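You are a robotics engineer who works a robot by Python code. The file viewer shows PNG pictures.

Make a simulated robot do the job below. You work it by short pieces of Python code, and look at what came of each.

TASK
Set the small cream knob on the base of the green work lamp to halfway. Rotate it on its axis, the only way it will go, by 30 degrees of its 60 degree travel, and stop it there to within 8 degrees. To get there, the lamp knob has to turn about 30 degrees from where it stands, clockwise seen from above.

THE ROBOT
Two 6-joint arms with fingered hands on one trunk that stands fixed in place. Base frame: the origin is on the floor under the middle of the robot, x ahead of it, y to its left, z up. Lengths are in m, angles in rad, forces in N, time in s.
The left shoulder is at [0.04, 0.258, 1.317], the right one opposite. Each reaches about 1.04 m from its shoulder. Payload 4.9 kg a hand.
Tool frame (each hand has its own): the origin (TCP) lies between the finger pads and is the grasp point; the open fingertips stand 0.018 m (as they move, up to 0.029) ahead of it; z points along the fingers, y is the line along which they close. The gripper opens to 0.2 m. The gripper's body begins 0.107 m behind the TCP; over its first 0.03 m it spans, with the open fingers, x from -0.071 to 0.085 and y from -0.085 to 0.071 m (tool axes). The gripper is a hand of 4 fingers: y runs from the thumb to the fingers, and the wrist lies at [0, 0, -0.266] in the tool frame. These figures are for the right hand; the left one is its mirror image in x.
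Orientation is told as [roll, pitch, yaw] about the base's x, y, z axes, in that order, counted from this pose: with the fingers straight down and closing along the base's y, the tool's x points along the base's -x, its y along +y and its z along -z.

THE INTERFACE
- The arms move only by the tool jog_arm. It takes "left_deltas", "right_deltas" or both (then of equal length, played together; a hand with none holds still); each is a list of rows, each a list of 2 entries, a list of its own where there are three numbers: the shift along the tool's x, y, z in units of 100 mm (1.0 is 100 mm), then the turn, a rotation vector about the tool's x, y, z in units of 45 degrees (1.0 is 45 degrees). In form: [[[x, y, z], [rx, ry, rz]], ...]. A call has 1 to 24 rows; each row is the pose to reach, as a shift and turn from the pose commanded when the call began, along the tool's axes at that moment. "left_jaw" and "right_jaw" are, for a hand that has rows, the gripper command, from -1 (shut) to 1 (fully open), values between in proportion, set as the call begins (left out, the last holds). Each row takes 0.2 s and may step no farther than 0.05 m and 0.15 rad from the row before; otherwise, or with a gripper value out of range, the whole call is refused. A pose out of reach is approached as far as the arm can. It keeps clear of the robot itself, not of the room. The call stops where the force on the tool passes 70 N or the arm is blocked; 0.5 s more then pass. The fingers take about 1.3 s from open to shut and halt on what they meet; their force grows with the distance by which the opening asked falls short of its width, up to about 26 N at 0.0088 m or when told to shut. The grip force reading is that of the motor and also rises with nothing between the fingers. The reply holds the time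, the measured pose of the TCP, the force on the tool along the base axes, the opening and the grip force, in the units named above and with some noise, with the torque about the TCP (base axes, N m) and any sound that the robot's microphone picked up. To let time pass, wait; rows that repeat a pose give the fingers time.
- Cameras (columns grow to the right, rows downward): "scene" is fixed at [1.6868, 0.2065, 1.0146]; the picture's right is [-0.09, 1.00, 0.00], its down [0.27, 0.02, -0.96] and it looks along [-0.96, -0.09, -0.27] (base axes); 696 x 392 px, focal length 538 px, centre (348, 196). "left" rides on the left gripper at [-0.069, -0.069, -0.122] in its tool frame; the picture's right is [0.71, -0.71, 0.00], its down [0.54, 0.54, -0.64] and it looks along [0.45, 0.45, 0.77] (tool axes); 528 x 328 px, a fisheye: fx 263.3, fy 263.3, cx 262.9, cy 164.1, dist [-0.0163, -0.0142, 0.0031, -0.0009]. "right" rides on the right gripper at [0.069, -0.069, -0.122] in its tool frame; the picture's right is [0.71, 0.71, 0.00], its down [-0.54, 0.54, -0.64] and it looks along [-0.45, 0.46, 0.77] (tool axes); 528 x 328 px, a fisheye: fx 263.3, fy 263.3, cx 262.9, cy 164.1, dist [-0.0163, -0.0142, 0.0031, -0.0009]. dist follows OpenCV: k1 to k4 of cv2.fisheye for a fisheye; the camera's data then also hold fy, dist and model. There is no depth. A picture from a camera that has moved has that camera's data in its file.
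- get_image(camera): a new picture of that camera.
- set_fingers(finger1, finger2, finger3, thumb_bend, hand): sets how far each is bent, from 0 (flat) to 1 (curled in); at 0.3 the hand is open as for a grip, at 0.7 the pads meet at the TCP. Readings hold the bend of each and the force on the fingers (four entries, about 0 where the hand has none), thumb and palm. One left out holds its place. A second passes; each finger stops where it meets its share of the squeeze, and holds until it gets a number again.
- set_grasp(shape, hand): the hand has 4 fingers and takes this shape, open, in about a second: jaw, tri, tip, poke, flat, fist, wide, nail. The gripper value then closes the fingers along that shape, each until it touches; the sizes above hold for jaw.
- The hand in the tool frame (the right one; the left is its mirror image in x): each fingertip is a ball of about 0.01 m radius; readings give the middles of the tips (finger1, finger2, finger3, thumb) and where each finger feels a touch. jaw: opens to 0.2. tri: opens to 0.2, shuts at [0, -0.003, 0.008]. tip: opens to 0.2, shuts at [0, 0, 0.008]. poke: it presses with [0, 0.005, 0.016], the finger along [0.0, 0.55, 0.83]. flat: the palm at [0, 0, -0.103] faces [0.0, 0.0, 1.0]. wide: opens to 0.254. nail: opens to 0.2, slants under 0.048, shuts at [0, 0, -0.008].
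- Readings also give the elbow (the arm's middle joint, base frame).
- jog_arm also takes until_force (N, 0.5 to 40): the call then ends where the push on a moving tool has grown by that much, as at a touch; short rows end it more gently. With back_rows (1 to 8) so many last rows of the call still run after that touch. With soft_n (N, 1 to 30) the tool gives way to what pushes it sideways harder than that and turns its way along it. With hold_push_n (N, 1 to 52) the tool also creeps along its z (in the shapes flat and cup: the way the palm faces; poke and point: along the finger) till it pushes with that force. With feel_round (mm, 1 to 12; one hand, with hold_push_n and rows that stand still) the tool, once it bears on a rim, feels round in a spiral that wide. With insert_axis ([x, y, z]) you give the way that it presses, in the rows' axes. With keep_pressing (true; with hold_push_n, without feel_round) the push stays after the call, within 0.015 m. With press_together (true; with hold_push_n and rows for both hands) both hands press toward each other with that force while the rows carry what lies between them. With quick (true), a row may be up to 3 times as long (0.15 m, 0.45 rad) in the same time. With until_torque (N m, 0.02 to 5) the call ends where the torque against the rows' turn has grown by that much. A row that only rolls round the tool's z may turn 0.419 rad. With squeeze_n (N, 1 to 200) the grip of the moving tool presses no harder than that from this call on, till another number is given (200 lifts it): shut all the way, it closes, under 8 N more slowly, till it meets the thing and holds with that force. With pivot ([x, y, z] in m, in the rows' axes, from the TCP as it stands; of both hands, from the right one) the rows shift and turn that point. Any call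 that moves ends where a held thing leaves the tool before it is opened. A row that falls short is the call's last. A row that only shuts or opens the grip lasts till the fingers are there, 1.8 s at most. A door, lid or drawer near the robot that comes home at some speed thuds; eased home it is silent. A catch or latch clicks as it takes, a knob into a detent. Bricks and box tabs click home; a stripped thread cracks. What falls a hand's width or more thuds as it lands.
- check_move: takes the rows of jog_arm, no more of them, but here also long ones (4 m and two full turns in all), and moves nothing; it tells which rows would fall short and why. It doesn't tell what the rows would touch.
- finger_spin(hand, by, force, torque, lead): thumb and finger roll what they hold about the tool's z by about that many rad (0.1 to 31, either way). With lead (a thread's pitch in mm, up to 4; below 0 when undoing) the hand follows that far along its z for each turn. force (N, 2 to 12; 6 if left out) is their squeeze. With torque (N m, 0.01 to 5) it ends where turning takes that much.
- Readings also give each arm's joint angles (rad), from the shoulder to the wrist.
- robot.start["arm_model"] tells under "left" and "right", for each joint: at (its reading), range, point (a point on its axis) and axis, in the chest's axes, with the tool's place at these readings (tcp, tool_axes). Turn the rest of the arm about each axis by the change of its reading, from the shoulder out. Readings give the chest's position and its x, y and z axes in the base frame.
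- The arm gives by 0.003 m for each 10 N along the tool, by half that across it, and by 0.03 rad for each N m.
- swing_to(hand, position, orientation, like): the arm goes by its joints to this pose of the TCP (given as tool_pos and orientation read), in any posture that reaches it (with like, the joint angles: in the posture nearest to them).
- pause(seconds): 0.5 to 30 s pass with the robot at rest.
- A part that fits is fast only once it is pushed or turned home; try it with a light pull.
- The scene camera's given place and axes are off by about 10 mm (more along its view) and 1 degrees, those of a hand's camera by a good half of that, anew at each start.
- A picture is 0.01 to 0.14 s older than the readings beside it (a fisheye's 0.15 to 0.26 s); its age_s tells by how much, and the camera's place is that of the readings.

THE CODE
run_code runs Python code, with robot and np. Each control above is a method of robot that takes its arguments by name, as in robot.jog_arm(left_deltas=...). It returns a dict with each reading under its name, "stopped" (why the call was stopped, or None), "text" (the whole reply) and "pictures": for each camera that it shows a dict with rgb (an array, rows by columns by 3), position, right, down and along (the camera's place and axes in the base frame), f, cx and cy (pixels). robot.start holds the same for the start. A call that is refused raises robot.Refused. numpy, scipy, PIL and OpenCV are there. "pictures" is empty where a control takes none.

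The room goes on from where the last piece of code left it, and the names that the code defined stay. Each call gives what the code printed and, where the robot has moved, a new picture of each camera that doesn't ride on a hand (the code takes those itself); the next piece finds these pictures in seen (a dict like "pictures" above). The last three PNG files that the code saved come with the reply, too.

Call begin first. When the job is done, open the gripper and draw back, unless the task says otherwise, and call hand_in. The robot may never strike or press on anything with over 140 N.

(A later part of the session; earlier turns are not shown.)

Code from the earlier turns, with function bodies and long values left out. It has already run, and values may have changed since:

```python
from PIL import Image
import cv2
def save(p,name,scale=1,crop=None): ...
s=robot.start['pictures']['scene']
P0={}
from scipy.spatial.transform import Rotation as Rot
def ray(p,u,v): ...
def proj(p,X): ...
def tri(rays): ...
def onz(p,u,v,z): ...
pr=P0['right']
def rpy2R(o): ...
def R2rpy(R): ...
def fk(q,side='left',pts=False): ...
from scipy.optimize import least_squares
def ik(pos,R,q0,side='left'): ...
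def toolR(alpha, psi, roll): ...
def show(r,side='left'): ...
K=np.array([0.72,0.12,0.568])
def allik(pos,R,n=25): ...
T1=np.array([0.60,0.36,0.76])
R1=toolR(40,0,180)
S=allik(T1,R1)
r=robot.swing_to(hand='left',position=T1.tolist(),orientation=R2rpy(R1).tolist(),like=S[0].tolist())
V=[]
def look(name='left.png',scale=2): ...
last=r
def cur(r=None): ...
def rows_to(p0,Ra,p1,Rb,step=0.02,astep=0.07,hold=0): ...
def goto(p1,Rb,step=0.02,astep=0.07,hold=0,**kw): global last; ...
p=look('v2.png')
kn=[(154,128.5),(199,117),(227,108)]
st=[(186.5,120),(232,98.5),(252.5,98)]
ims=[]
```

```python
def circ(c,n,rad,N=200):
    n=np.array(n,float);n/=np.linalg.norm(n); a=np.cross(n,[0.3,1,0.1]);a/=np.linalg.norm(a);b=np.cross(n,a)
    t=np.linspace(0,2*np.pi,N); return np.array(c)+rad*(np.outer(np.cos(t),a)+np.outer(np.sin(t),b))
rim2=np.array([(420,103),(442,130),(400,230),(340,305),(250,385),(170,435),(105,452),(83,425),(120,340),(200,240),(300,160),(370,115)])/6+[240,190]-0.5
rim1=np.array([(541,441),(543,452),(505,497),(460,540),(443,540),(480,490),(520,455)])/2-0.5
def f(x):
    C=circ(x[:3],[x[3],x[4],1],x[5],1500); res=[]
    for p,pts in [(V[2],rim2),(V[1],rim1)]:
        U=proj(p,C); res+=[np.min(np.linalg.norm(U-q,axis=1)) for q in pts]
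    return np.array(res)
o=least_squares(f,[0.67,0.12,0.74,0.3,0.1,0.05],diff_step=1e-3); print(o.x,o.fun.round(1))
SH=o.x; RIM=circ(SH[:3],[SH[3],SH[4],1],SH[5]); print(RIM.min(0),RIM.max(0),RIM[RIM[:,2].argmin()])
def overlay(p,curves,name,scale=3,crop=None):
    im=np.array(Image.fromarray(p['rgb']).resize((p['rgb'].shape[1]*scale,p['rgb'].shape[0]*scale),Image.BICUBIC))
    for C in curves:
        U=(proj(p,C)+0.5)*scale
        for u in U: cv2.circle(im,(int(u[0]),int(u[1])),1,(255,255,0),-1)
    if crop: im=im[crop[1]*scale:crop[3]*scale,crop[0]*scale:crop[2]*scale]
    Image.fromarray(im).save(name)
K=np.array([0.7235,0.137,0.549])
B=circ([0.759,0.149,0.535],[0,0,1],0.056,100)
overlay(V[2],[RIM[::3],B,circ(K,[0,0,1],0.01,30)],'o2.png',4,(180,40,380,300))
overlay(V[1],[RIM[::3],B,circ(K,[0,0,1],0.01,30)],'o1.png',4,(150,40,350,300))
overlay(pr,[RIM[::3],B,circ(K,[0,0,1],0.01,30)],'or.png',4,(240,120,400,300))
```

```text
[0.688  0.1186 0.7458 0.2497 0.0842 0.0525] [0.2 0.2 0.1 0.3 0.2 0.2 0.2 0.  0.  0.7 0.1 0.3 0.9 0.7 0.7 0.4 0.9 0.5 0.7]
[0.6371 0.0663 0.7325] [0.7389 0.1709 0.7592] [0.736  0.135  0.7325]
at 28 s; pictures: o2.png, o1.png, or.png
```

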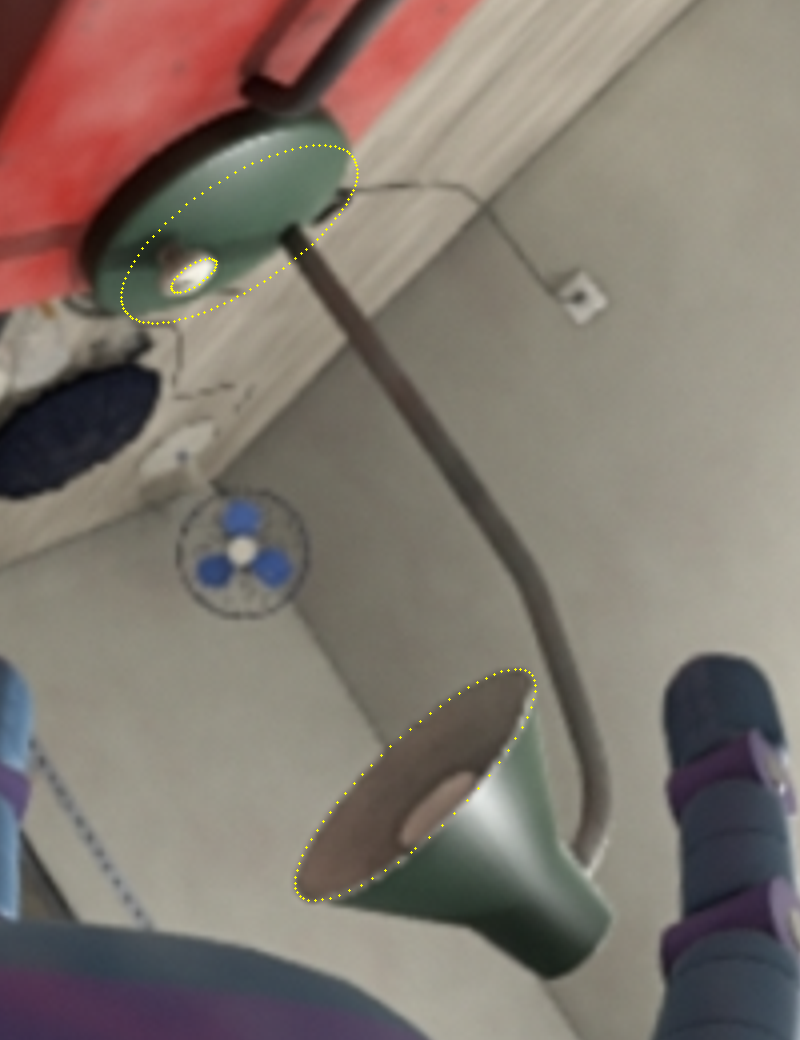

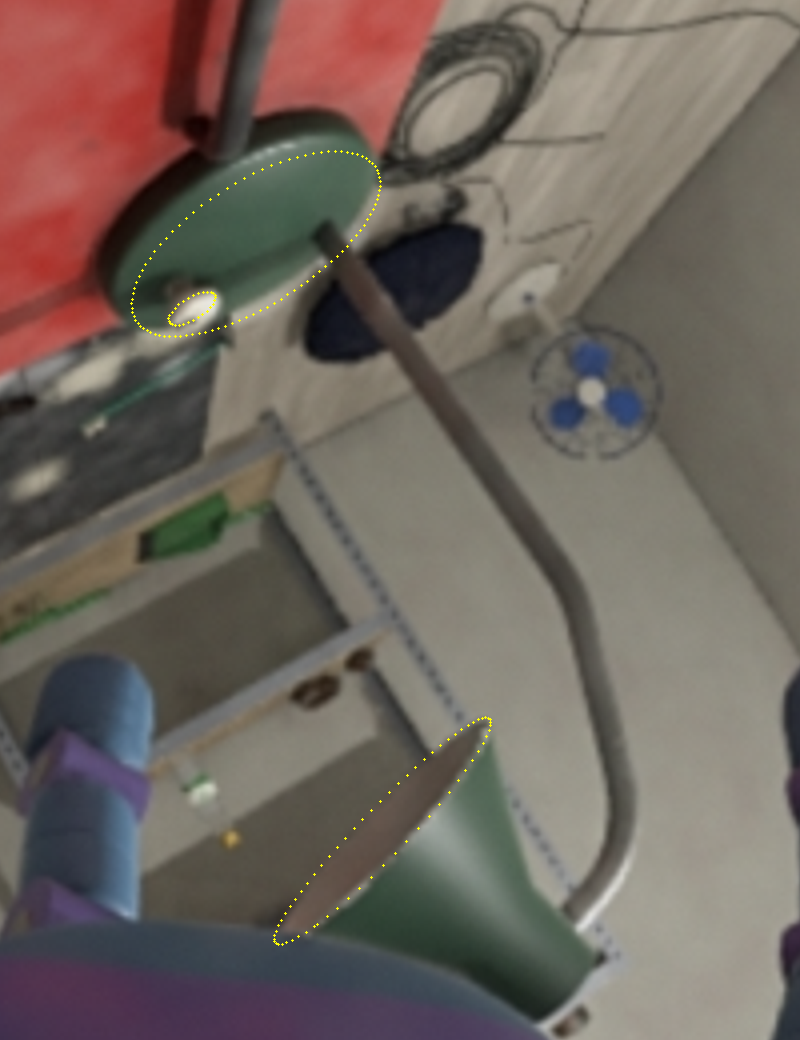

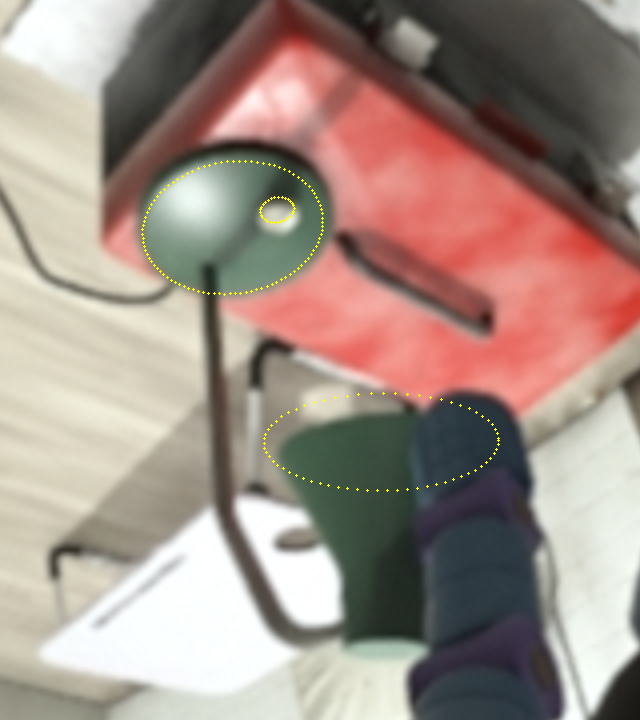

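```python
r=robot.set_fingers(hand='left',finger1=0.45,finger2=0.55,finger3=1.0,thumb_bend=0.55)
r=robot.pause(seconds=3.5); show(r)
goto(np.array([0.52,0.24,0.68]),toolR(45,0,90),astep=0.1)
goto(np.array([0.52,0.24,0.68]),toolR(42,-10,0),astep=0.1)
p=look('v3.png'); show(last)
G=K+[0,0,-0.004]
q=np.array(last['left_joint angles'])
for a in [36,39,42]:
    qq=q.copy()
    for psi in [-10,-5,0,5,10,-10,-15,-20,-25,-30]:
        R=toolR(a,psi,0); qq,e=ik(G-0.008*R[:,2],R,qq if psi!=-10 else np.r_[0.6,-0.1,0,0.4,0,-0.3,1.5]); print(a,psi,qq.round(2),round(e*1000,1))
```

```text
t 33.2 stopped None
  tool_pos [0.5234, 0.2218, 0.6797]
  orientation [0.001, 0.869, -3.066]
  ft_force [0.4, -0.6, -0.7]
  wrist_torque [0.0, 0.02, -0.03]
  gripper_width 0.0717
  grip_force 0.0
  bend [0.45, 0.55, 1.0, 0.55]
  finger forces [0.0, 0.0, 0.0, 0.0, 0.0, 0.1]
  fingertips [[-0.0731, 0.0003, 0.0081], [0.0001, 0.0473, 0.0083], [-0.0262, -0.0004, -0.0581], [0.001, -0.0471, 0.0077]]
  joint angles [-0.37, -0.154, 0.0, 1.742, -0.075, -0.583, -1.321]
goto: stopped None pos [0.52   0.2405 0.6805] err mm [0.  0.5 0.5] ang err 0.67 F [-0.1, -0.8, -0.5] q [-0.354, -0.059, 0.0, 1.782, 0.141, -0.742, 0.187]
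goto: stopped None pos [0.5198 0.2405 0.6816] err mm [-0.2  0.5  1.6] ang err 0.25 F [0.3, 0.6, 0.4] q [-0.325, 0.042, 0.0, 1.787, 0.431, -0.864, 1.55]
t 41.1 stopped None
  tool_pos [0.5198, 0.2405, 0.6816]
  orientation [0.001, -0.737, -0.177]
  ft_force [0.3, 0.6, 0.4]
  wrist_torque [0.02, 0.03, 0.02]
  gripper_width 0.0717
  grip_force 0.1
  bend [0.45, 0.55, 1.0, 0.55]
  finger forces [0.1, 0.0, 0.0, 0.1, 0.2, 0.1]
  fingertips [[-0.0731, 0.0003, 0.0081], [0.0001, 0.0473, 0.0083], [-0.0262, -0.0004, -0.0581], [0.001, -0.0471, 0.0077]]
  joint angles [-0.325, 0.042, 0.0, 1.787, 0.431, -0.864, 1.55]
36 -10 [ 0.53 -0.13  0.    0.45  0.04 -0.42  1.58] 0.0
36 -5 [ 0.53 -0.14  0.    0.44 -0.16 -0.41  1.84] 0.0
36 0 [ 0.55 -0.16  0.    0.41 -0.36 -0.42  2.11] 0.0
36 5 [ 0.58 -0.18  0.    0.34 -0.57 -0.43  2.38] 0.0
36 10 [ 0.67 -0.19  0.    0.17 -0.83 -0.43  2.74] 0.9
36 -10 [ 0.53 -0.13  0.    0.45  0.04 -0.42  1.58] 0.0
36 -15 [ 0.53 -0.11  0.    0.44  0.24 -0.43  1.34] 0.0
36 -20 [ 0.56 -0.09  0.    0.41  0.42 -0.45  1.11] 0.0
36 -25 [ 0.6  -0.07  0.    0.34  0.6  -0.46  0.88] 0.0
36 -30 [ 0.69 -0.05  0.    0.17  0.82 -0.44  0.58] 0.8
39 -10 [ 0.49 -0.12  0.    0.48  0.05 -0.35  1.54] 0.0
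39 -5 [ 0.5  -0.14  0.    0.47 -0.21 -0.35  1.85] 0.0
39 0 [ 0.51 -0.16  0.    0.44 -0.46 -0.36  2.16] 0.0
39 5 [ 0.55 -0.18  0.    0.37 -0.7  -0.38  2.48] 0.0
39 10 [ 0.65 -0.2   0.    0.17 -1.03 -0.39  2.91] 0.1
39 -10 [ 0.49 -0.12  0.    0.48  0.05 -0.35  1.54] 0.0
39 -15 [ 0.5  -0.1   0.    0.47  0.29 -0.37  1.25] 0.0
39 -20 [ 0.52 -0.08  0.    0.44  0.51 -0.39  0.99] 0.0
39 -25 [ 0.56 -0.06  0.    0.38  0.71 -0.42  0.75] 0.0
39 -30 [ 0.67 -0.05  0.    0.18  0.98 -0.42  0.42] 0.0
42 -10 [ 0.47 -0.12  0.    0.49  0.07 -0.27  1.48] 0.0
42 -5 [ 0.47 -0.14  0.    0.48 -0.28 -0.27  1.88] 0.0
42 0 [ 0.49 -0.16  0.    0.45 -0.61 -0.29  2.27] 0.0
42 5 [ 0.52 -0.18  0.    0.38 -0.89 -0.33  2.63] 0.0
42 10 [ 0.6  -0.2   0.    0.24 -1.15 -0.38  3.  ] 0.6
42 -10 [ 0.47 -0.12  0.    0.49  0.07 -0.27  1.48] 0.0
42 -15 [ 0.48 -0.1   0.    0.48  0.38 -0.3   1.13] 0.0
42 -20 [ 0.5  -0.08  0.    0.45  0.65 -0.34  0.83] 0.0
42 -25 [ 0.54 -0.06  0.    0.38  0.87 -0.38  0.58] 0.0
42 -30 [ 0.66 -0.04  0.    0.17  1.19 -0.4   0.21] 0.1
at 42 s; pictures: scene, v3.png
```

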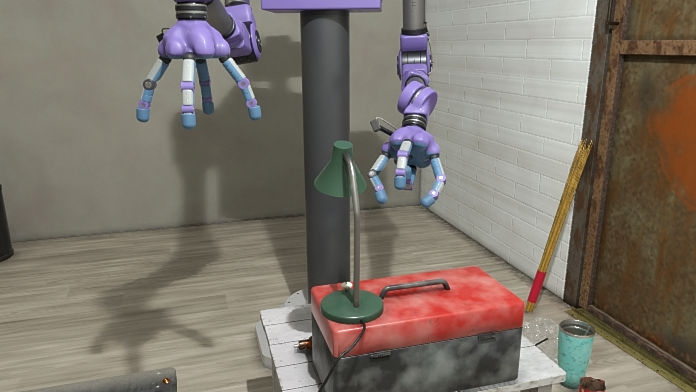

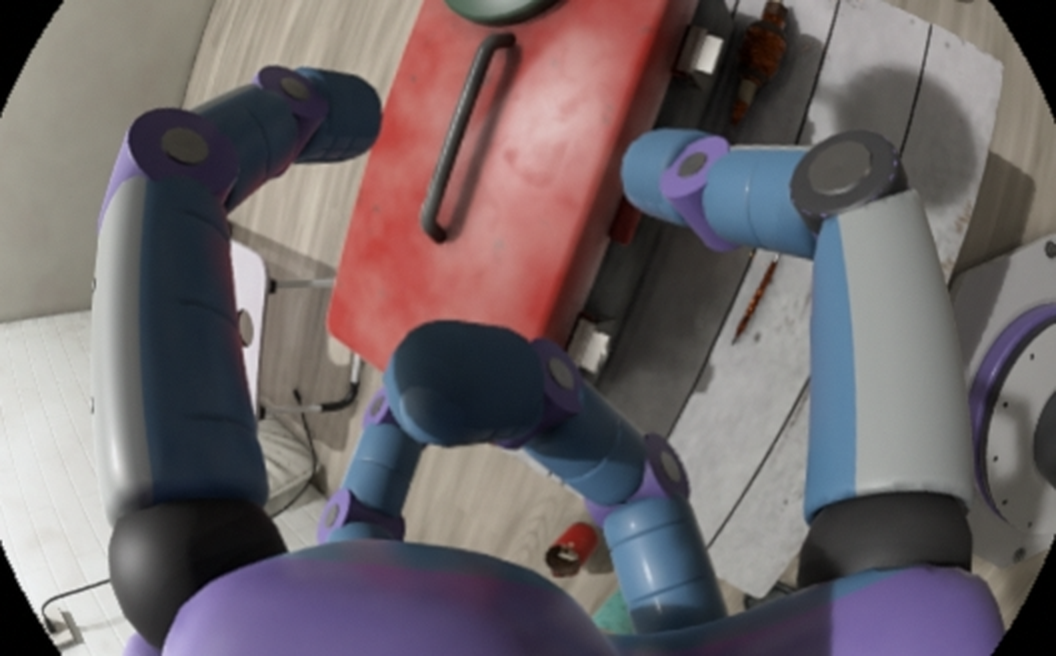

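```python
# lamp point cloud
nS=np.array([SH[3],SH[4],1]);nS/=np.linalg.norm(nS)
SHADE=np.vstack([circ(SH[:3]+nS*h,nS,rr,60) for h,rr in [(0,.0525),(.015,.044),(.03,.035),(.045,.026),(.06,.019),(.075,.019),(.09,.019)]])
STEM=np.array([[0.787,0.159,z] for z in np.linspace(0.535,0.73,40)]+list(np.linspace([0.787,0.159,0.73],[0.73,0.135,0.82],20)))
def hand_spheres():
    L=[]
    for z,rr,sr in [(-0.122,0.048,0.023),(-0.145,0.036,0.023),(-0.17,0.02,0.02),(-0.2,0.02,0.02),(-0.23,0.035,0.025),(-0.27,0.04,0.025),(-0.31,0.04,0.025)]:
        for t in np.linspace(0,2*np.pi,16,endpoint=False): L.append([rr*np.cos(t),rr*np.sin(t),z,sr,0])
    L+= [[-0.075,-0.075,-0.135,0.022,1],[-0.068,-0.068,-0.165,0.01,1],[-0.05,-0.05,-0.165,0.01,1]]
    for pts,i in [([(-0.05,0,-0.107),(-0.085,0,-0.05),(-0.065,0,-0.01),(-0.055,0,0.008)],2),([(0,-0.05,-0.107),(0,-0.065,-0.045),(0,-0.03,0.008)],3),([(0,0.05,-0.107),(0,0.065,-0.045),(0,0.03,0.008)],4)]:
        for a,b in zip(pts[:-1],pts[1:]):
            for u in np.linspace(0,1,5): L.append(list(np.array(a)*(1-u)+np.array(b)*u)+[0.013,i])
    return np.array(L)
HS=hand_spheres()
def clear(pos,R):
    W=HS[:,:3]@R.T+pos; out=[]
    for C,rr in [(SHADE,0),(STEM,0.005)]:
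        d=np.linalg.norm(W[:,None]-C[None],axis=2).min(1)-HS[:,3]-rr; out+=[round(d.min()*1000),int(HS[d.argmin(),4])]
    return out
for a in [36,39,42,45]:
    print(a,[ (psi,clear(G-0.008*toolR(a,psi,0)[:,2],toolR(a,psi,0))) for psi in [5,-3,-10,-17,-25]])
for back in [0.15,0.12,0.09,0.06,0.03,0]:
    R=toolR(42,-10,0); h=np.array([np.cos(np.radians(-10)),np.sin(np.radians(-10)),0])
    print(back,[clear(G-0.008*R[:,2]-back*h+[0,0,dz],R) for dz in [0,0.015,0.03]])
def sph_outline(p,c,rad):
    d=c-np.array(p['position']); return circ(c,d,rad,30)
pos,R=cur(last)
overlay(V[3],[sph_outline(V[3],pos+R@np.array(t),0.01) for t in last['left_fingertips']],'o1.png',3)
pos,R=cur(robot.start)
overlay(P0['left'],[sph_outline(P0['left'],pos+R@np.array(t),0.01) for t in robot.start['left_fingertips']],'o2.png',3)
```

```text
36 [(5, [0, 0, 8, 2]), (-3, [3, 0, 13, 2]), (-10, [7, 0, 18, 2]), (-17, [10, 0, 23, 2]), (-25, [15, 0, 29, 2])]
39 [(5, [12, 0, 10, 2]), (-3, [14, 0, 14, 2]), (-10, [18, 0, 18, 2]), (-17, [21, 0, 23, 2]), (-25, [25, 0, 29, 2])]
42 [(5, [23, 0, 11, 2]), (-3, [26, 0, 15, 2]), (-10, [29, 0, 19, 2]), (-17, [30, 1, 24, 2]), (-25, [30, 1, 29, 2])]
45 [(5, [30, 1, 13, 2]), (-3, [32, 1, 16, 2]), (-10, [34, 1, 20, 2]), (-17, [35, 1, 25, 2]), (-25, [35, 1, 30, 2])]
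0.15 [[106, 2, 153, 2], [92, 2, 153, 2], [79, 2, 153, 2]]
0.12 [[82, 1, 124, 2], [75, 1, 124, 2], [67, 2, 124, 2]]
0.09 [[61, 1, 95, 2], [51, 1, 95, 2], [44, 1, 95, 2]]
0.06 [[45, 1, 66, 2], [33, 1, 66, 2], [22, 1, 66, 2]]
0.03 [[36, 1, 40, 2], [21, 1, 40, 2], [7, 1, 40, 2]]
0 [[29, 0, 19, 2], [14, 1, 19, 2], [0, 1, 19, 2]]
at 42 s; pictures: o1.png, o2.png
```

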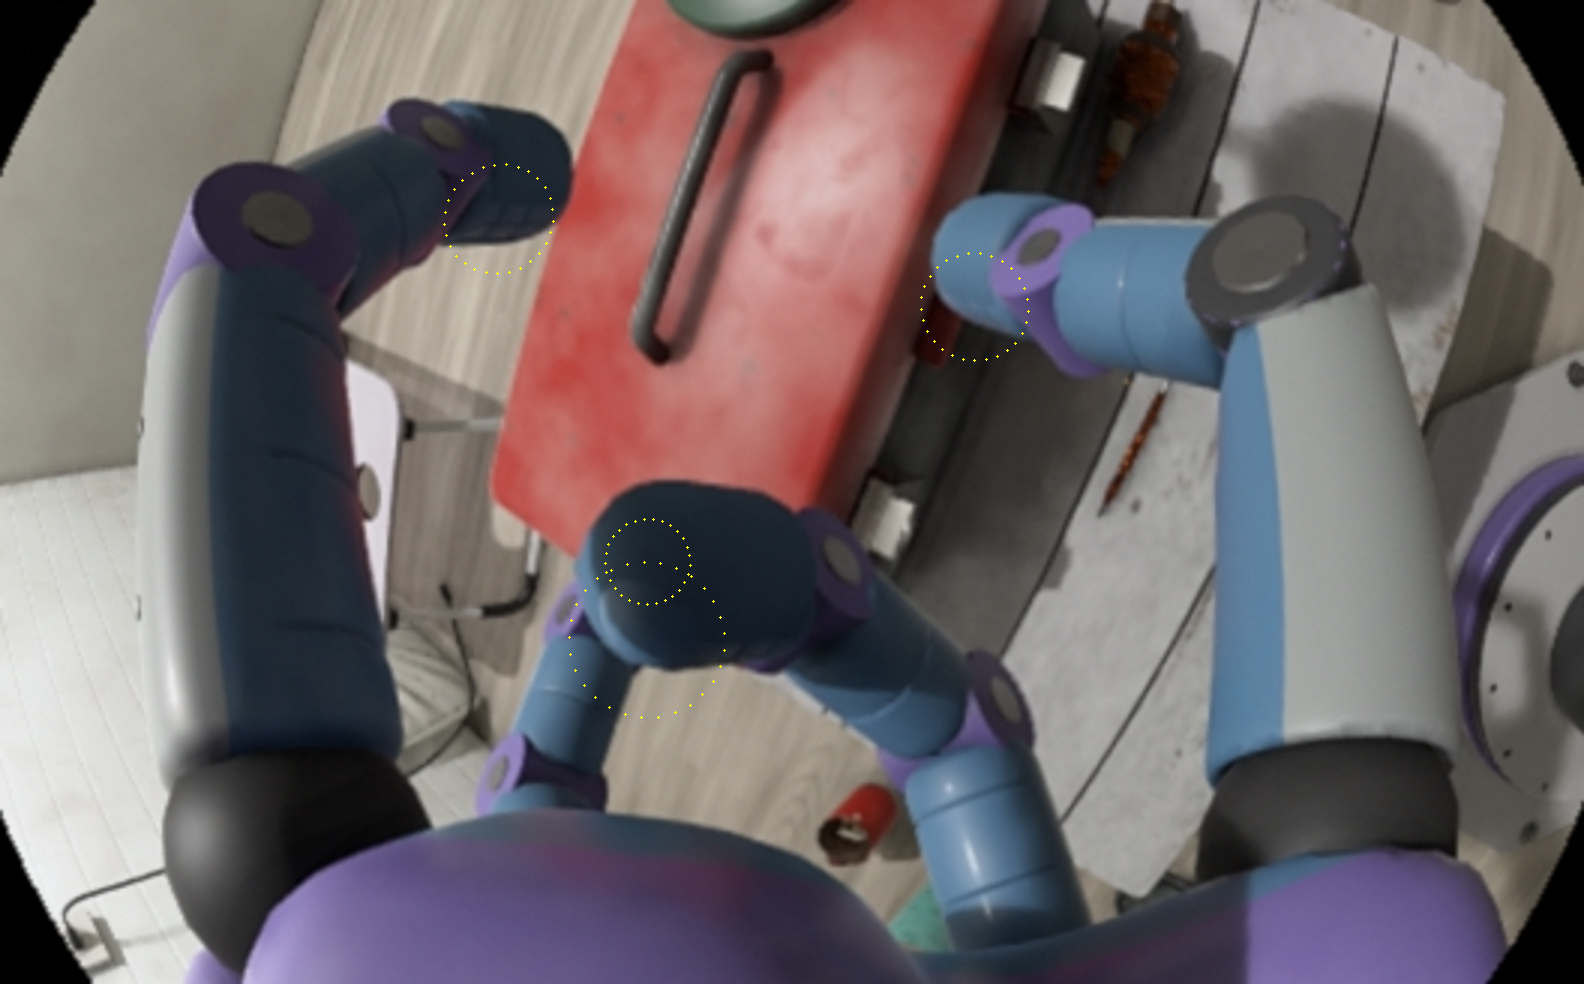

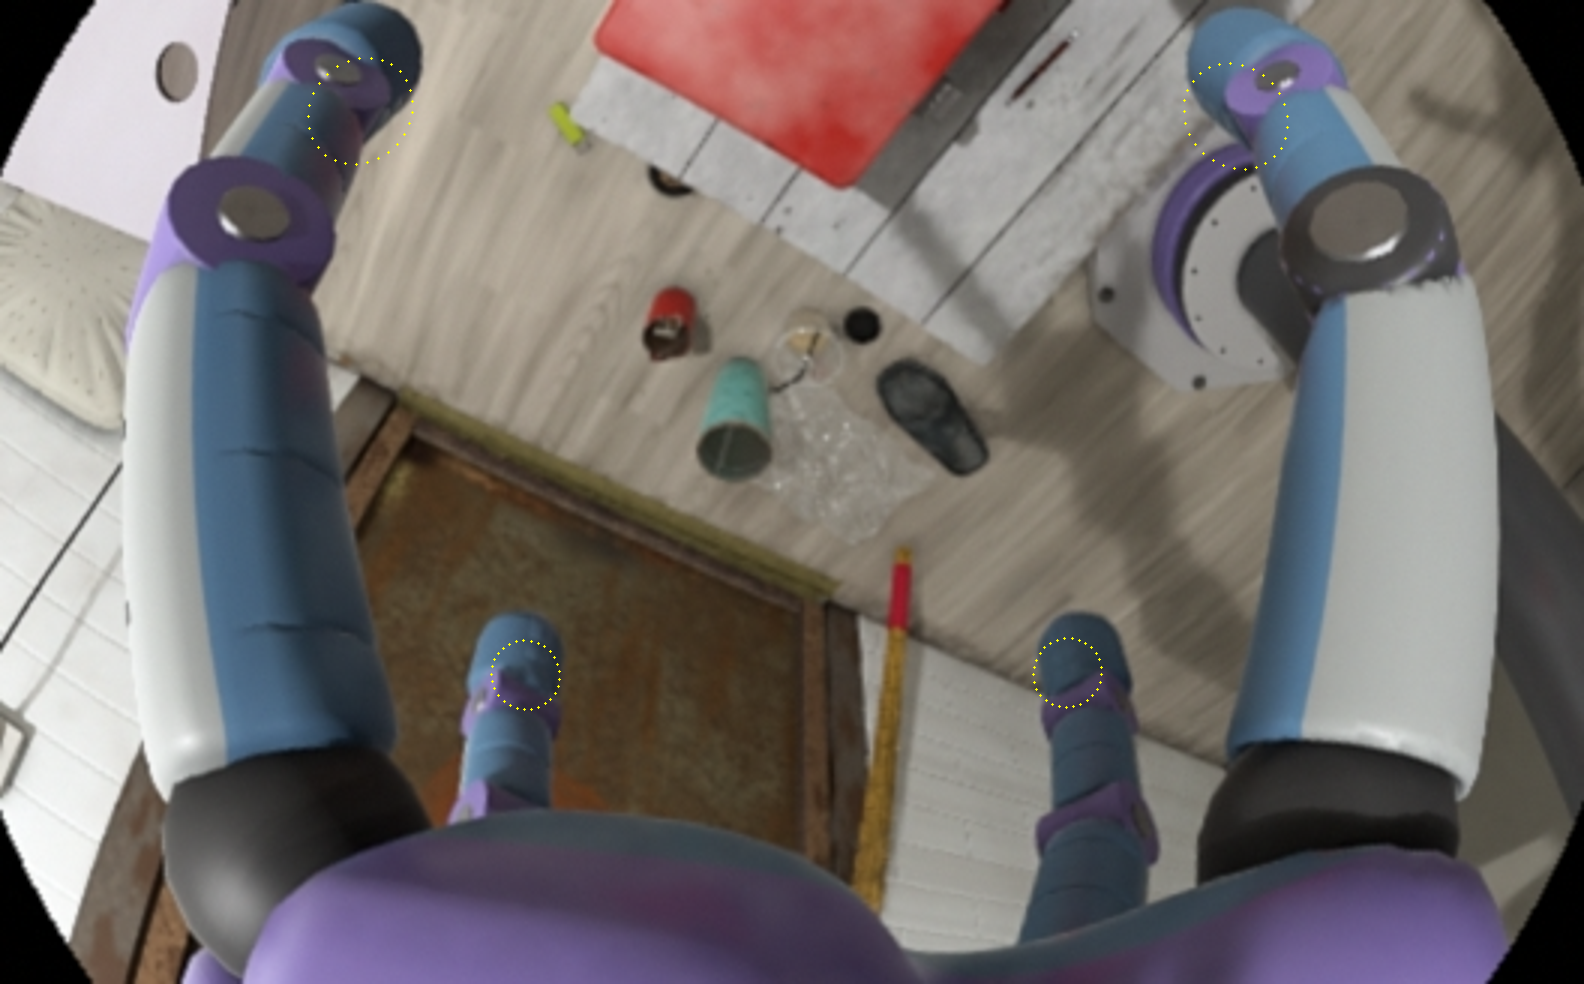

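```python
def hv(psi): return np.array([np.cos(np.radians(psi)),np.sin(np.radians(psi)),0])
def pose(tip,a,psi,roll=0):
    R=toolR(a,psi,roll); return np.array(tip)-0.008*R[:,2],R
def pathclear(p1,R1):
    p0,Ra=cur(last); w=Rot.from_matrix(Ra.T@R1).as_rotvec()
    c=np.array([clear(p0+(p1-p0)*u,Ra@Rot.from_rotvec(w*u).as_matrix()) for u in np.linspace(0,1,12)])
    return c[:,0].min(),c[:,2].min()
def safe(p1,R1,minc=30,**kw):
    c=pathclear(p1,R1); print('clear',c)
    assert c[0]>=minc and c[1]>=min(minc,10)
    return goto(p1,R1,**kw)
safe(*pose(G-0.13*hv(-10)+[0,0,0.04],45,-10)); p=look('v4.png'); print(proj(p,K))
safe(*pose(G-0.09*hv(-10)+[0,-0.03,0.02],45,-10)); p=look('v5.png'); print(proj(p,K))
```

```text
clear (np.int64(58), np.int64(135))
goto: stopped None pos [0.5912 0.1603 0.5886] err mm [ 1.3 -0.3 -2.1] ang err 0.2 F [-0.4, 0.0, 0.0] q [-0.079, -0.129, 0.0, 1.293, 0.213, -0.518, 1.407]
[[211.4129  34.1176]]
clear (np.int64(63), np.int64(104))
goto: stopped None pos [0.6169 0.1339 0.5755] err mm [-12.4  10.3   4.8] ang err 0.16 F [0.4, 0.0, 0.2] q [0.021, -0.162, 0.0, 1.141, 0.119, -0.456, 1.447]
[[201.101  69.399]]
at 46 s; pictures: scene, v4.png, v5.png
```

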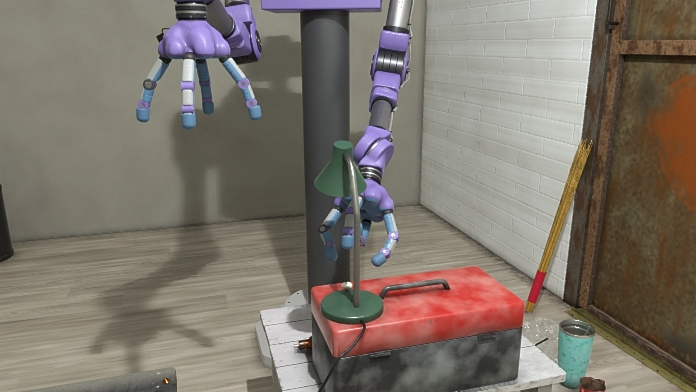

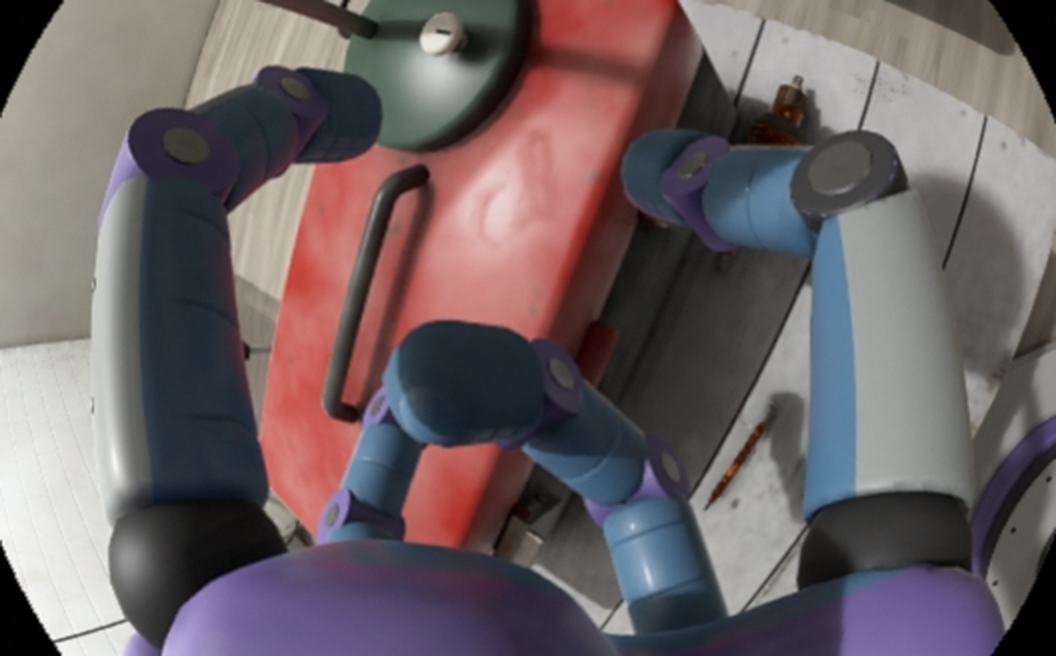

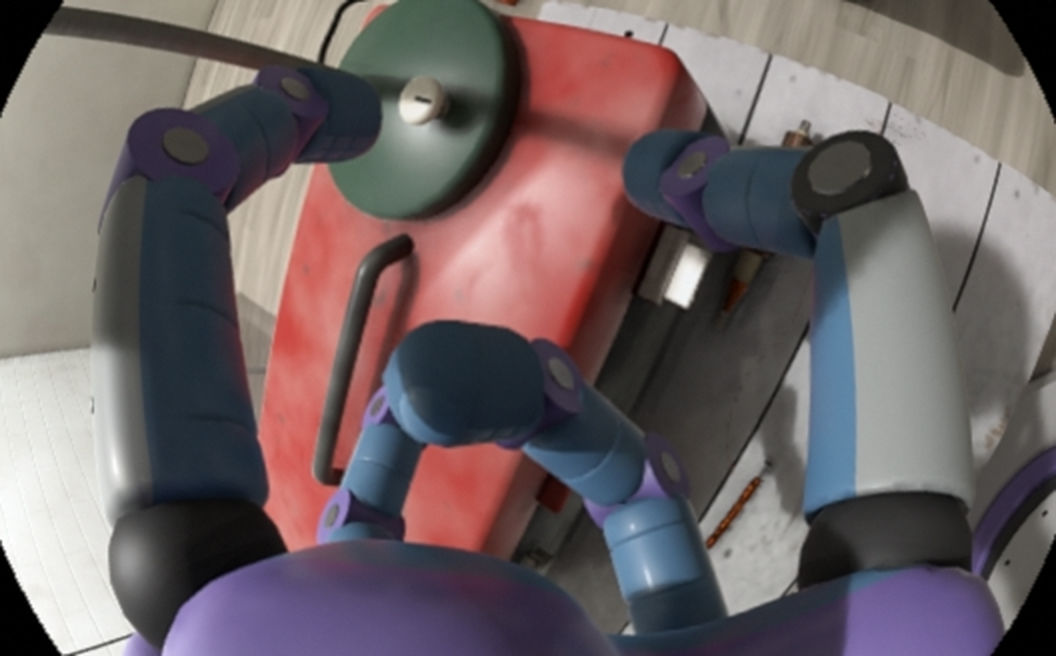

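```python
print(last['text'][:1500])
r=robot.pause(seconds=0.5); show(r)
print(V[5]['position'], cur(r)[0]+cur(r)[1]@np.array([-0.069,-0.069,-0.122]))
print(pose(G-0.09*hv(-10)+[0,-0.03,0.02],45,-10)[0])
```

```text
t: 45.8
left_tool_pos: [0.6169, 0.1339, 0.5755]
left_orientation: [0.002, -0.784, -0.174]
left_ft_force: [0.4, 0.0, 0.2]
left_wrist_torque: [-0.03, 0.01, 0.0]
left_gripper_width: 0.0717
left_grip_force: 0.1
left_shape: fingers
left_bend: [0.45, 0.55, 1.0, 0.55]
left_finger forces: [0.0, 0.0, 0.1, 0.0, 0.1, 0.0]
left_fingertips: [[-0.0731, 0.0003, 0.0081], [0.0001, 0.0473, 0.0083], [-0.0262, -0.0004, -0.0581], [0.001, -0.0471, 0.0077]]
left_joint angles: [0.021, -0.162, 0.0, 1.141, 0.119, -0.456, 1.447]
left_elbow: [0.0817, 0.1985, 0.9493]
left hand out of reach, approached as far as the arm can: row 3 (row 3: the arm would meet the robot's body; short by 0.015 m and 0.0 rad)
right_tool_pos: [0.6331, -0.1818, 0.8838]
right_orientation: [-0.001, -0.001, 0.17]
right_ft_force: [0.7, 1.0, 0.3]
right_wrist_torque: [0.01, -0.03, 0.01]
right_gripper_width: 0.2001
right_grip_force: 0.0
right_shape: jaw
right_bend: [0.3, 0.3, 0.3, 0.3]
right_finger forces: [0.0, 0.0, 0.1, 0.0, 0.0, 0.1]
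right_fingertips: [[0.1088, 0.0004, 0.0085], [-0.0002, 0.1088, 0.008], [-0.1091, 0.0005, 0.0078], [-0.0002, -0.1105, 0.0083]]
right_joint angles: [0.536, -0.169, 0.0, 1.45, 1.89, 2.635, 0.328]
right_elbow: [0.2547, -0.1944, 1.0163]
left joints allow a turn about the tool's z of: [0.0, -1.571]
chest position: [-0.0006, 0.0004, 1.3158]
chest axes: [[1.0, 0.0, 0.0001], [0.0, 1.0, -0.0001], [-0.0001, 0.0001, 1.0]]
t 46.8 stopped None
  tool_pos [0.6173, 0.1338, 0.5759]
  orientation [0.004, -0.784, -0.176]
  ft_force [0.6, -0.8, 0.4]
  wrist_torque [0.0, -0.05, 0.01]
  gripper_width 0.0717
  grip_force 0.0
  bend [0.45, 0.55, 1.0, 0.55]
  finger forces [0.0, 0.0, 0.0, 0.0, 0.1, 0.0]
  fingertips [[-0.0731, 0.0003, 0.0081], [0.0001, 0.0473, 0.0083], [-0.0262, -0.0004, -0.0581], [0.001, -0.0471, 0.0077]]
  joint angles [0.021, -0.162, 0.0, 1.143, 0.12, -0.457, 1.445]
[0.569  0.0728 0.7108] [0.5686 0.0719 0.7108]
[0.6293 0.1236 0.5707]
at 47 s; pictures: scene
```

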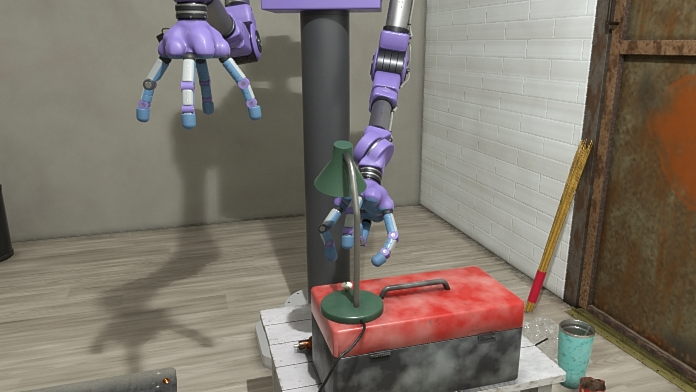

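```python
_goto=goto
def goto(*a,**k):
    r=_goto(*a,**k)
    for l in r['text'].split('\n'):
        if 'reach' in l or 'sound' in l or 'heard' in l or 'touch' in l: print('  !!',l)
    return r
safe(*pose(G-0.075*hv(-10)+[0,0.0,0.02],45,-25)); p=look('v6.png')
safe(*pose(G-0.08*hv(-10)+[0,0.02,0.025],45,-25,-25),minc=25); p=look('v7.png')
views=[P0['left']]+V
sift=cv2.SIFT_create(contrastThreshold=0.015)
def feats(p):
    g=cv2.cvtColor(cv2.resize(p['rgb'],None,fx=2,fy=2,interpolation=cv2.INTER_CUBIC),cv2.COLOR_RGB2GRAY)
    kp,d=sift.detectAndCompute(g,None); return np.array([k.pt for k in kp])/2-0.25,d
FE=[feats(p) for p in views]
M=[]
bf=cv2.BFMatcher()
for i in range(len(views)):
    for j in range(i+1,len(views)):
        n=0
        for a,b in bf.knnMatch(FE[i][1],FE[j][1],k=2):
            if a.distance<0.72*b.distance:
                u=FE[i][0][a.queryIdx];v=FE[j][0][a.trainIdx]
                if np.linalg.norm(u-v)<4: continue
                X,e=tri([ray(views[i],*u),ray(views[j],*v)])
                d1=(X-views[i]['position'])@ray(views[i],*u)[1]
                if d1>0.15 and X[2]>-0.3 and np.linalg.norm(proj(views[i],X)[0]-u)<12 and np.linalg.norm(proj(views[j],X)[0]-v)<12: M.append((i,j,u,v)); n+=1
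        if n: print(i,j,n,end=' | ')
```

```text
clear (np.int64(53), np.int64(87))
goto: stopped None pos [0.6442 0.151  0.5695] err mm [-0.3 -1.4 -1.2] ang err 0.47 F [-0.5, -0.1, 0.3] q [0.145, -0.045, 0.0, 0.995, 0.75, -0.564, 0.829]
clear (np.int64(21), np.int64(82))
Traceback (most recent call last):
  File "code16", line 9, in <module>
    safe(*pose(G-0.08*hv(-10)+[0,0.02,0.025],45,-25,-25),minc=25); p=look('v7.png')
    ~~~~^^^^^^^^^^^^^^^^^^^^^^^^^^^^^^^^^^^^^^^^^^^^^^^^^^^^^^^^^
  File "code14", line 11, in safe
    assert c[0]>=minc and c[1]>=min(minc,10)
           ^^^^^^^^^^^^^^^^^^^^^^^^^^^^^^^^^
AssertionError
at 49 s; pictures: scene, v6.png
```

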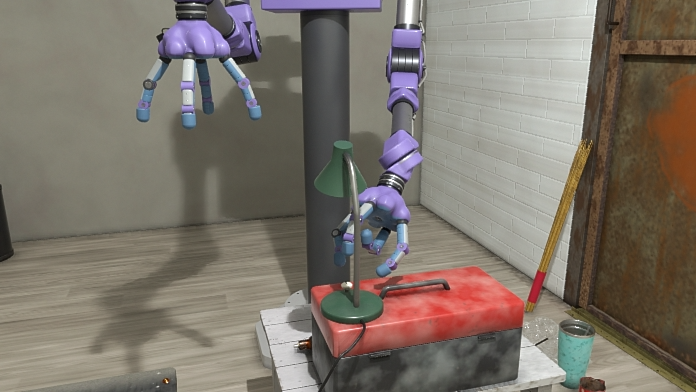

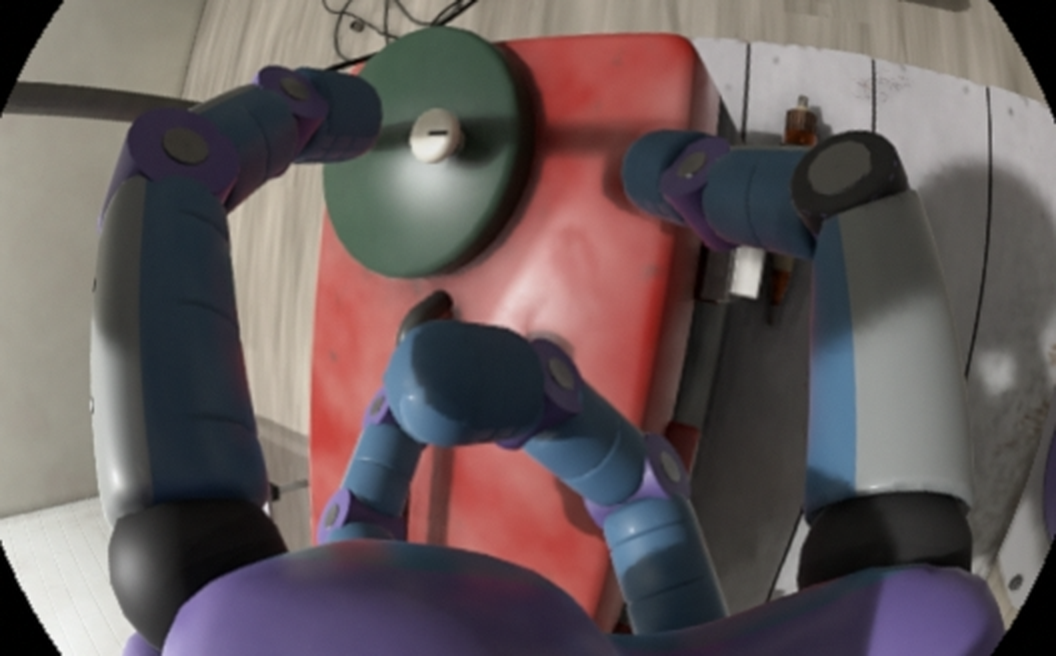

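```python
views=[P0['left']]+V
sift=cv2.SIFT_create(contrastThreshold=0.015)
def feats(p):
    g=cv2.cvtColor(cv2.resize(p['rgb'],None,fx=2,fy=2,interpolation=cv2.INTER_CUBIC),cv2.COLOR_RGB2GRAY)
    kp,d=sift.detectAndCompute(g,None); return np.array([k.pt for k in kp])/2-0.25,d
FE=[feats(p) for p in views]
M=[]
bf=cv2.BFMatcher()
for i in range(len(views)):
    for j in range(i+1,len(views)):
        n=0
        for a,b in bf.knnMatch(FE[i][1],FE[j][1],k=2):
            if a.distance<0.72*b.distance:
                u=FE[i][0][a.queryIdx];v=FE[j][0][a.trainIdx]
                if np.linalg.norm(u-v)<4: continue
                X,e=tri([ray(views[i],*u),ray(views[j],*v)])
                d1=(X-views[i]['position'])@ray(views[i],*u)[1]
                if d1>0.15 and X[2]>-0.3 and np.linalg.norm(proj(views[i],X)[0]-u)<12 and np.linalg.norm(proj(views[j],X)[0]-v)<12: M.append((i,j,u,v)); n+=1
        if n: print(i,j,n,end=' | ')
kn={0:(154,128.5),1:(199,117),2:(227,108),4:(220,16.5),5:(210,50),6:(217,67.5)}
ims=[]
for i,(u,v) in kn.items():
    ims.append(np.array(Image.fromarray(V[i]['rgb']).crop((int(u)-20,int(v)-20,int(u)+20,int(v)+20)).resize((400,400),Image.BICUBIC)))
    print(i,int(u)-20,int(v)-20)
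Image.fromarray(np.vstack([np.hstack(ims[:3]),np.hstack(ims[3:])])).save('k.png')
```

```text
0 1 1 | 0 2 1 | 0 4 18 | 0 5 11 | 0 6 7 | 1 2 119 | 1 3 74 | 1 4 7 | 1 5 9 | 1 6 3 | 1 7 10 | 2 3 61 | 2 4 1 | 2 5 2 | 2 6 3 | 2 7 11 | 3 4 4 | 3 5 5 | 3 6 7 | 3 7 8 | 4 5 17 | 4 6 13 | 4 7 6 | 5 6 56 | 5 7 29 | 6 7 29 | 0 134 108
1 179 97
2 207 88
4 200 -4
5 190 30
6 197 47
at 49 s; pictures: k.png
```

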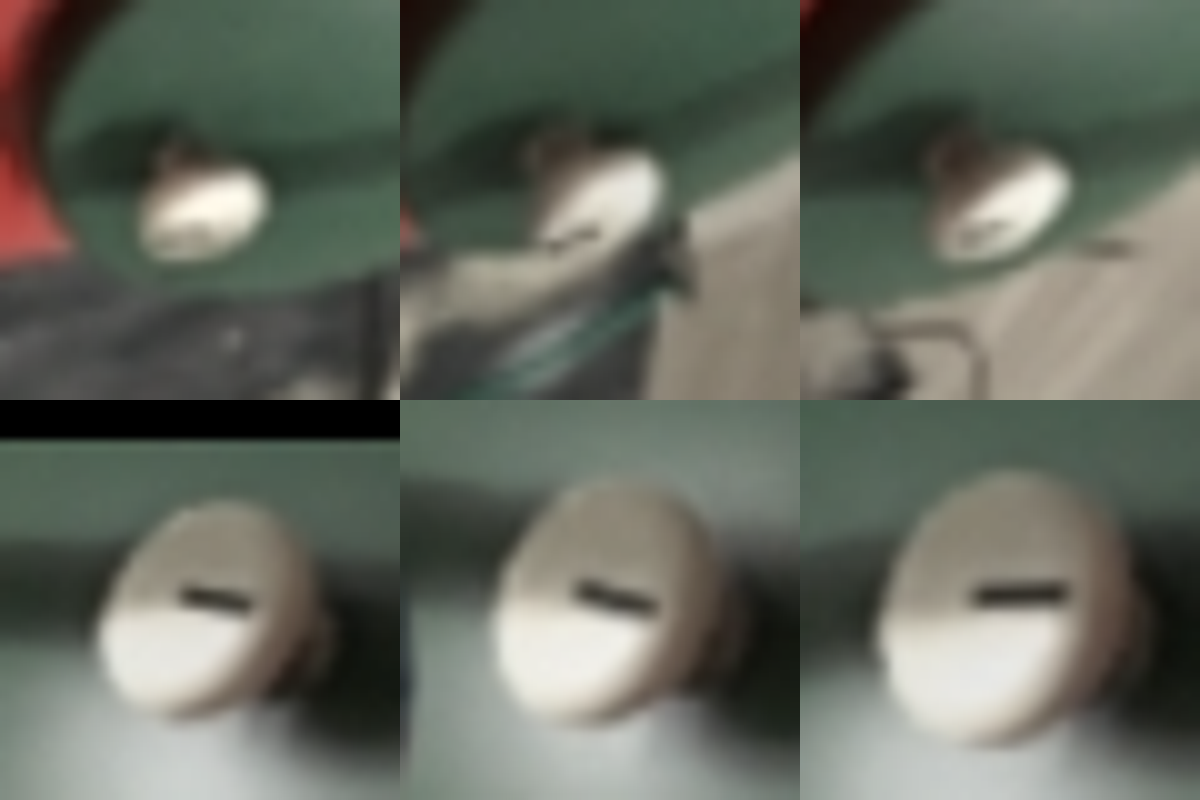

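```python
def corr(p,x):
    Rc=np.c_[p['right'],p['down'],p['along']]
    q=dict(p); q['position']=np.array(p['position'])+Rc@x[:3]
    Rn=Rc@Rot.from_rotvec(x[3:6]).as_matrix(); q['right'],q['down'],q['along']=Rn.T
    return q
org={0:(134,108),1:(179,97),2:(207,88),4:(200,-4),5:(190,30),6:(197,47)}
inner={0:(212,232),1:(198,232),2:(208,222),4:(180,196),5:(175,190),6:(172,197)}
outer={0:(165,240),1:(148,248),2:(162,238),4:(250,208),5:(258,208),6:(268,193)}
cv_=lambda d:{i:np.array(org[i])+np.array(d[i])/10-0.5 for i in d}
tracks=[cv_(inner),cv_(outer)]
def camray(p,u):
    o,d=ray(p,*u); Rc=np.c_[p['right'],p['down'],p['along']]; return Rc.T@d
MI=np.array([m[0] for m in M]);MJ=np.array([m[1] for m in M])
DI=np.array([camray(views[m[0]],m[2]) for m in M]);DJ=np.array([camray(views[m[1]],m[3]) for m in M])
def res(x,full=False):
    n=len(views); dv=x[6:].reshape(n,6)
    cs=[corr(corr(p,x),dv[i]) for i,p in enumerate(views)]
    O=np.array([c['position'] for c in cs]);Rs=np.array([np.c_[c['right'],c['down'],c['along']] for c in cs])
    a=np.einsum('nij,nj->ni',Rs[MI],DI);b=np.einsum('nij,nj->ni',Rs[MJ],DJ);t=O[MJ]-O[MI];t/=np.linalg.norm(t,axis=1)[:,None]
    e=np.einsum('ni,ni->n',np.cross(a,b),t)/np.sqrt(np.sum(np.cross(t,a)**2,1)+np.sum(np.cross(t,b)**2,1))*263/0.5
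    out=[e];Xs=[]
    for tr in tracks:
        X,_=tri([ray(cs[i+1],*u) for i,u in tr.items()]);Xs.append(X)
        out.append(np.concatenate([(proj(cs[i+1],X)[0]-u)/0.4 for i,u in tr.items()]))
    out.append(x[:3]/0.006);out.append(x[3:6]/0.01);out.append((dv/np.array([.0004]*3+[.0012]*3)).ravel())
    if full: return out,Xs,cs
    return np.concatenate(out)
o=least_squares(res,np.zeros(6+6*len(views)),loss='soft_l1',x_scale=0.001)
o=least_squares(res,o.x,loss='cauchy',f_scale=2,x_scale=0.001)
CX=o.x[:6];print(CX)
out,Xs,cs=res(o.x,True);print(np.median(abs(out[0])),(abs(out[0])<2).mean(),out[1].round(1),out[2].round(1),Xs)
print('sd',np.sqrt(np.diag(np.linalg.inv(o.jac.T@o.jac)))[:6])
d=Xs[1]-Xs[0];print('pointer az',np.degrees(np.arctan2(d[1],d[0])),np.linalg.norm(d))
pos,R=cur(robot.start)
pc=corr(P0['left'],CX)
overlay(pc,[sph_outline(pc,pos+R@np.array(t),0.01) for t in robot.start['left_fingertips']],'o2.png',3)
```

```text
[-0.0038  0.0026  0.0053 -0.0096 -0.001  -0.0038]
0.5869917833140796 0.775390625 [-1.   0.4  0.9 -2.4  0.3  2.3  0.4 -0.1  0.9  0.4 -0.5  0.8] [-1.1  0.2  0.4 -1.1  0.4  0.5  1.1 -1.1 -0.7  0.2 -1.2  0.6] [array([0.7247, 0.1258, 0.5541]), array([0.7166, 0.1224, 0.5538])]
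sd [0.0006 0.0011 0.0013 0.0013 0.0019 0.0022]
pointer az -157.21882123100076 0.00878300996114979
at 49 s; pictures: o2.png
```

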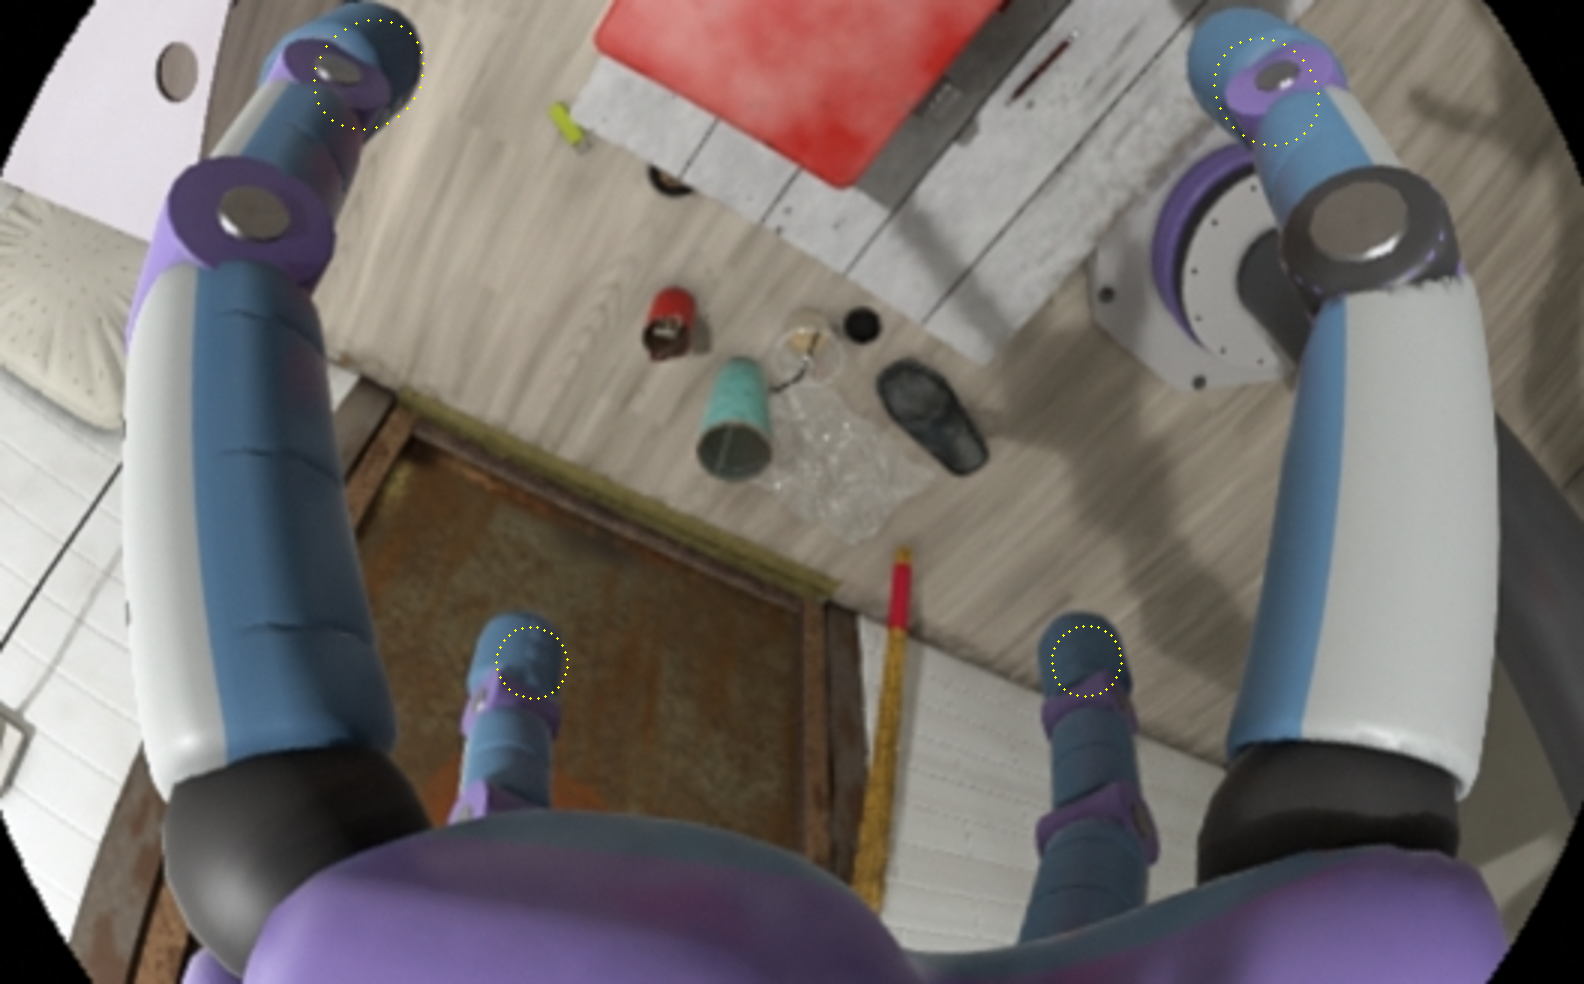

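```python
avg=np.mean([v['rgb'].astype(float) for v in views[:4]],0).astype(np.uint8)
pts={'f1d':(113,23),'thd':(426,25),'f1m':(84,70),'thm':(453,73),'f2':(166,240),'f3':(366,240)}
ims=[]
for k,(u,v) in pts.items():
    h=20 if k not in('f2','f3') else 40
    ims.append(np.array(Image.fromarray(avg).crop((u-h,v-h,u+h,v+h)).resize((480,480),Image.BICUBIC))); print(k,u-h,v-h,480/(2*h))
Image.fromarray(np.clip(1.4*np.vstack([np.hstack(ims[0::2]),np.hstack(ims[1::2])]),0,255).astype(np.uint8)).save('k.png')
```

```text
f1d 93 3 12.0
thd 406 5 12.0
f1m 64 50 12.0
thm 433 53 12.0
f2 126 200 6.0
f3 326 200 6.0
at 49 s; pictures: k.png
```

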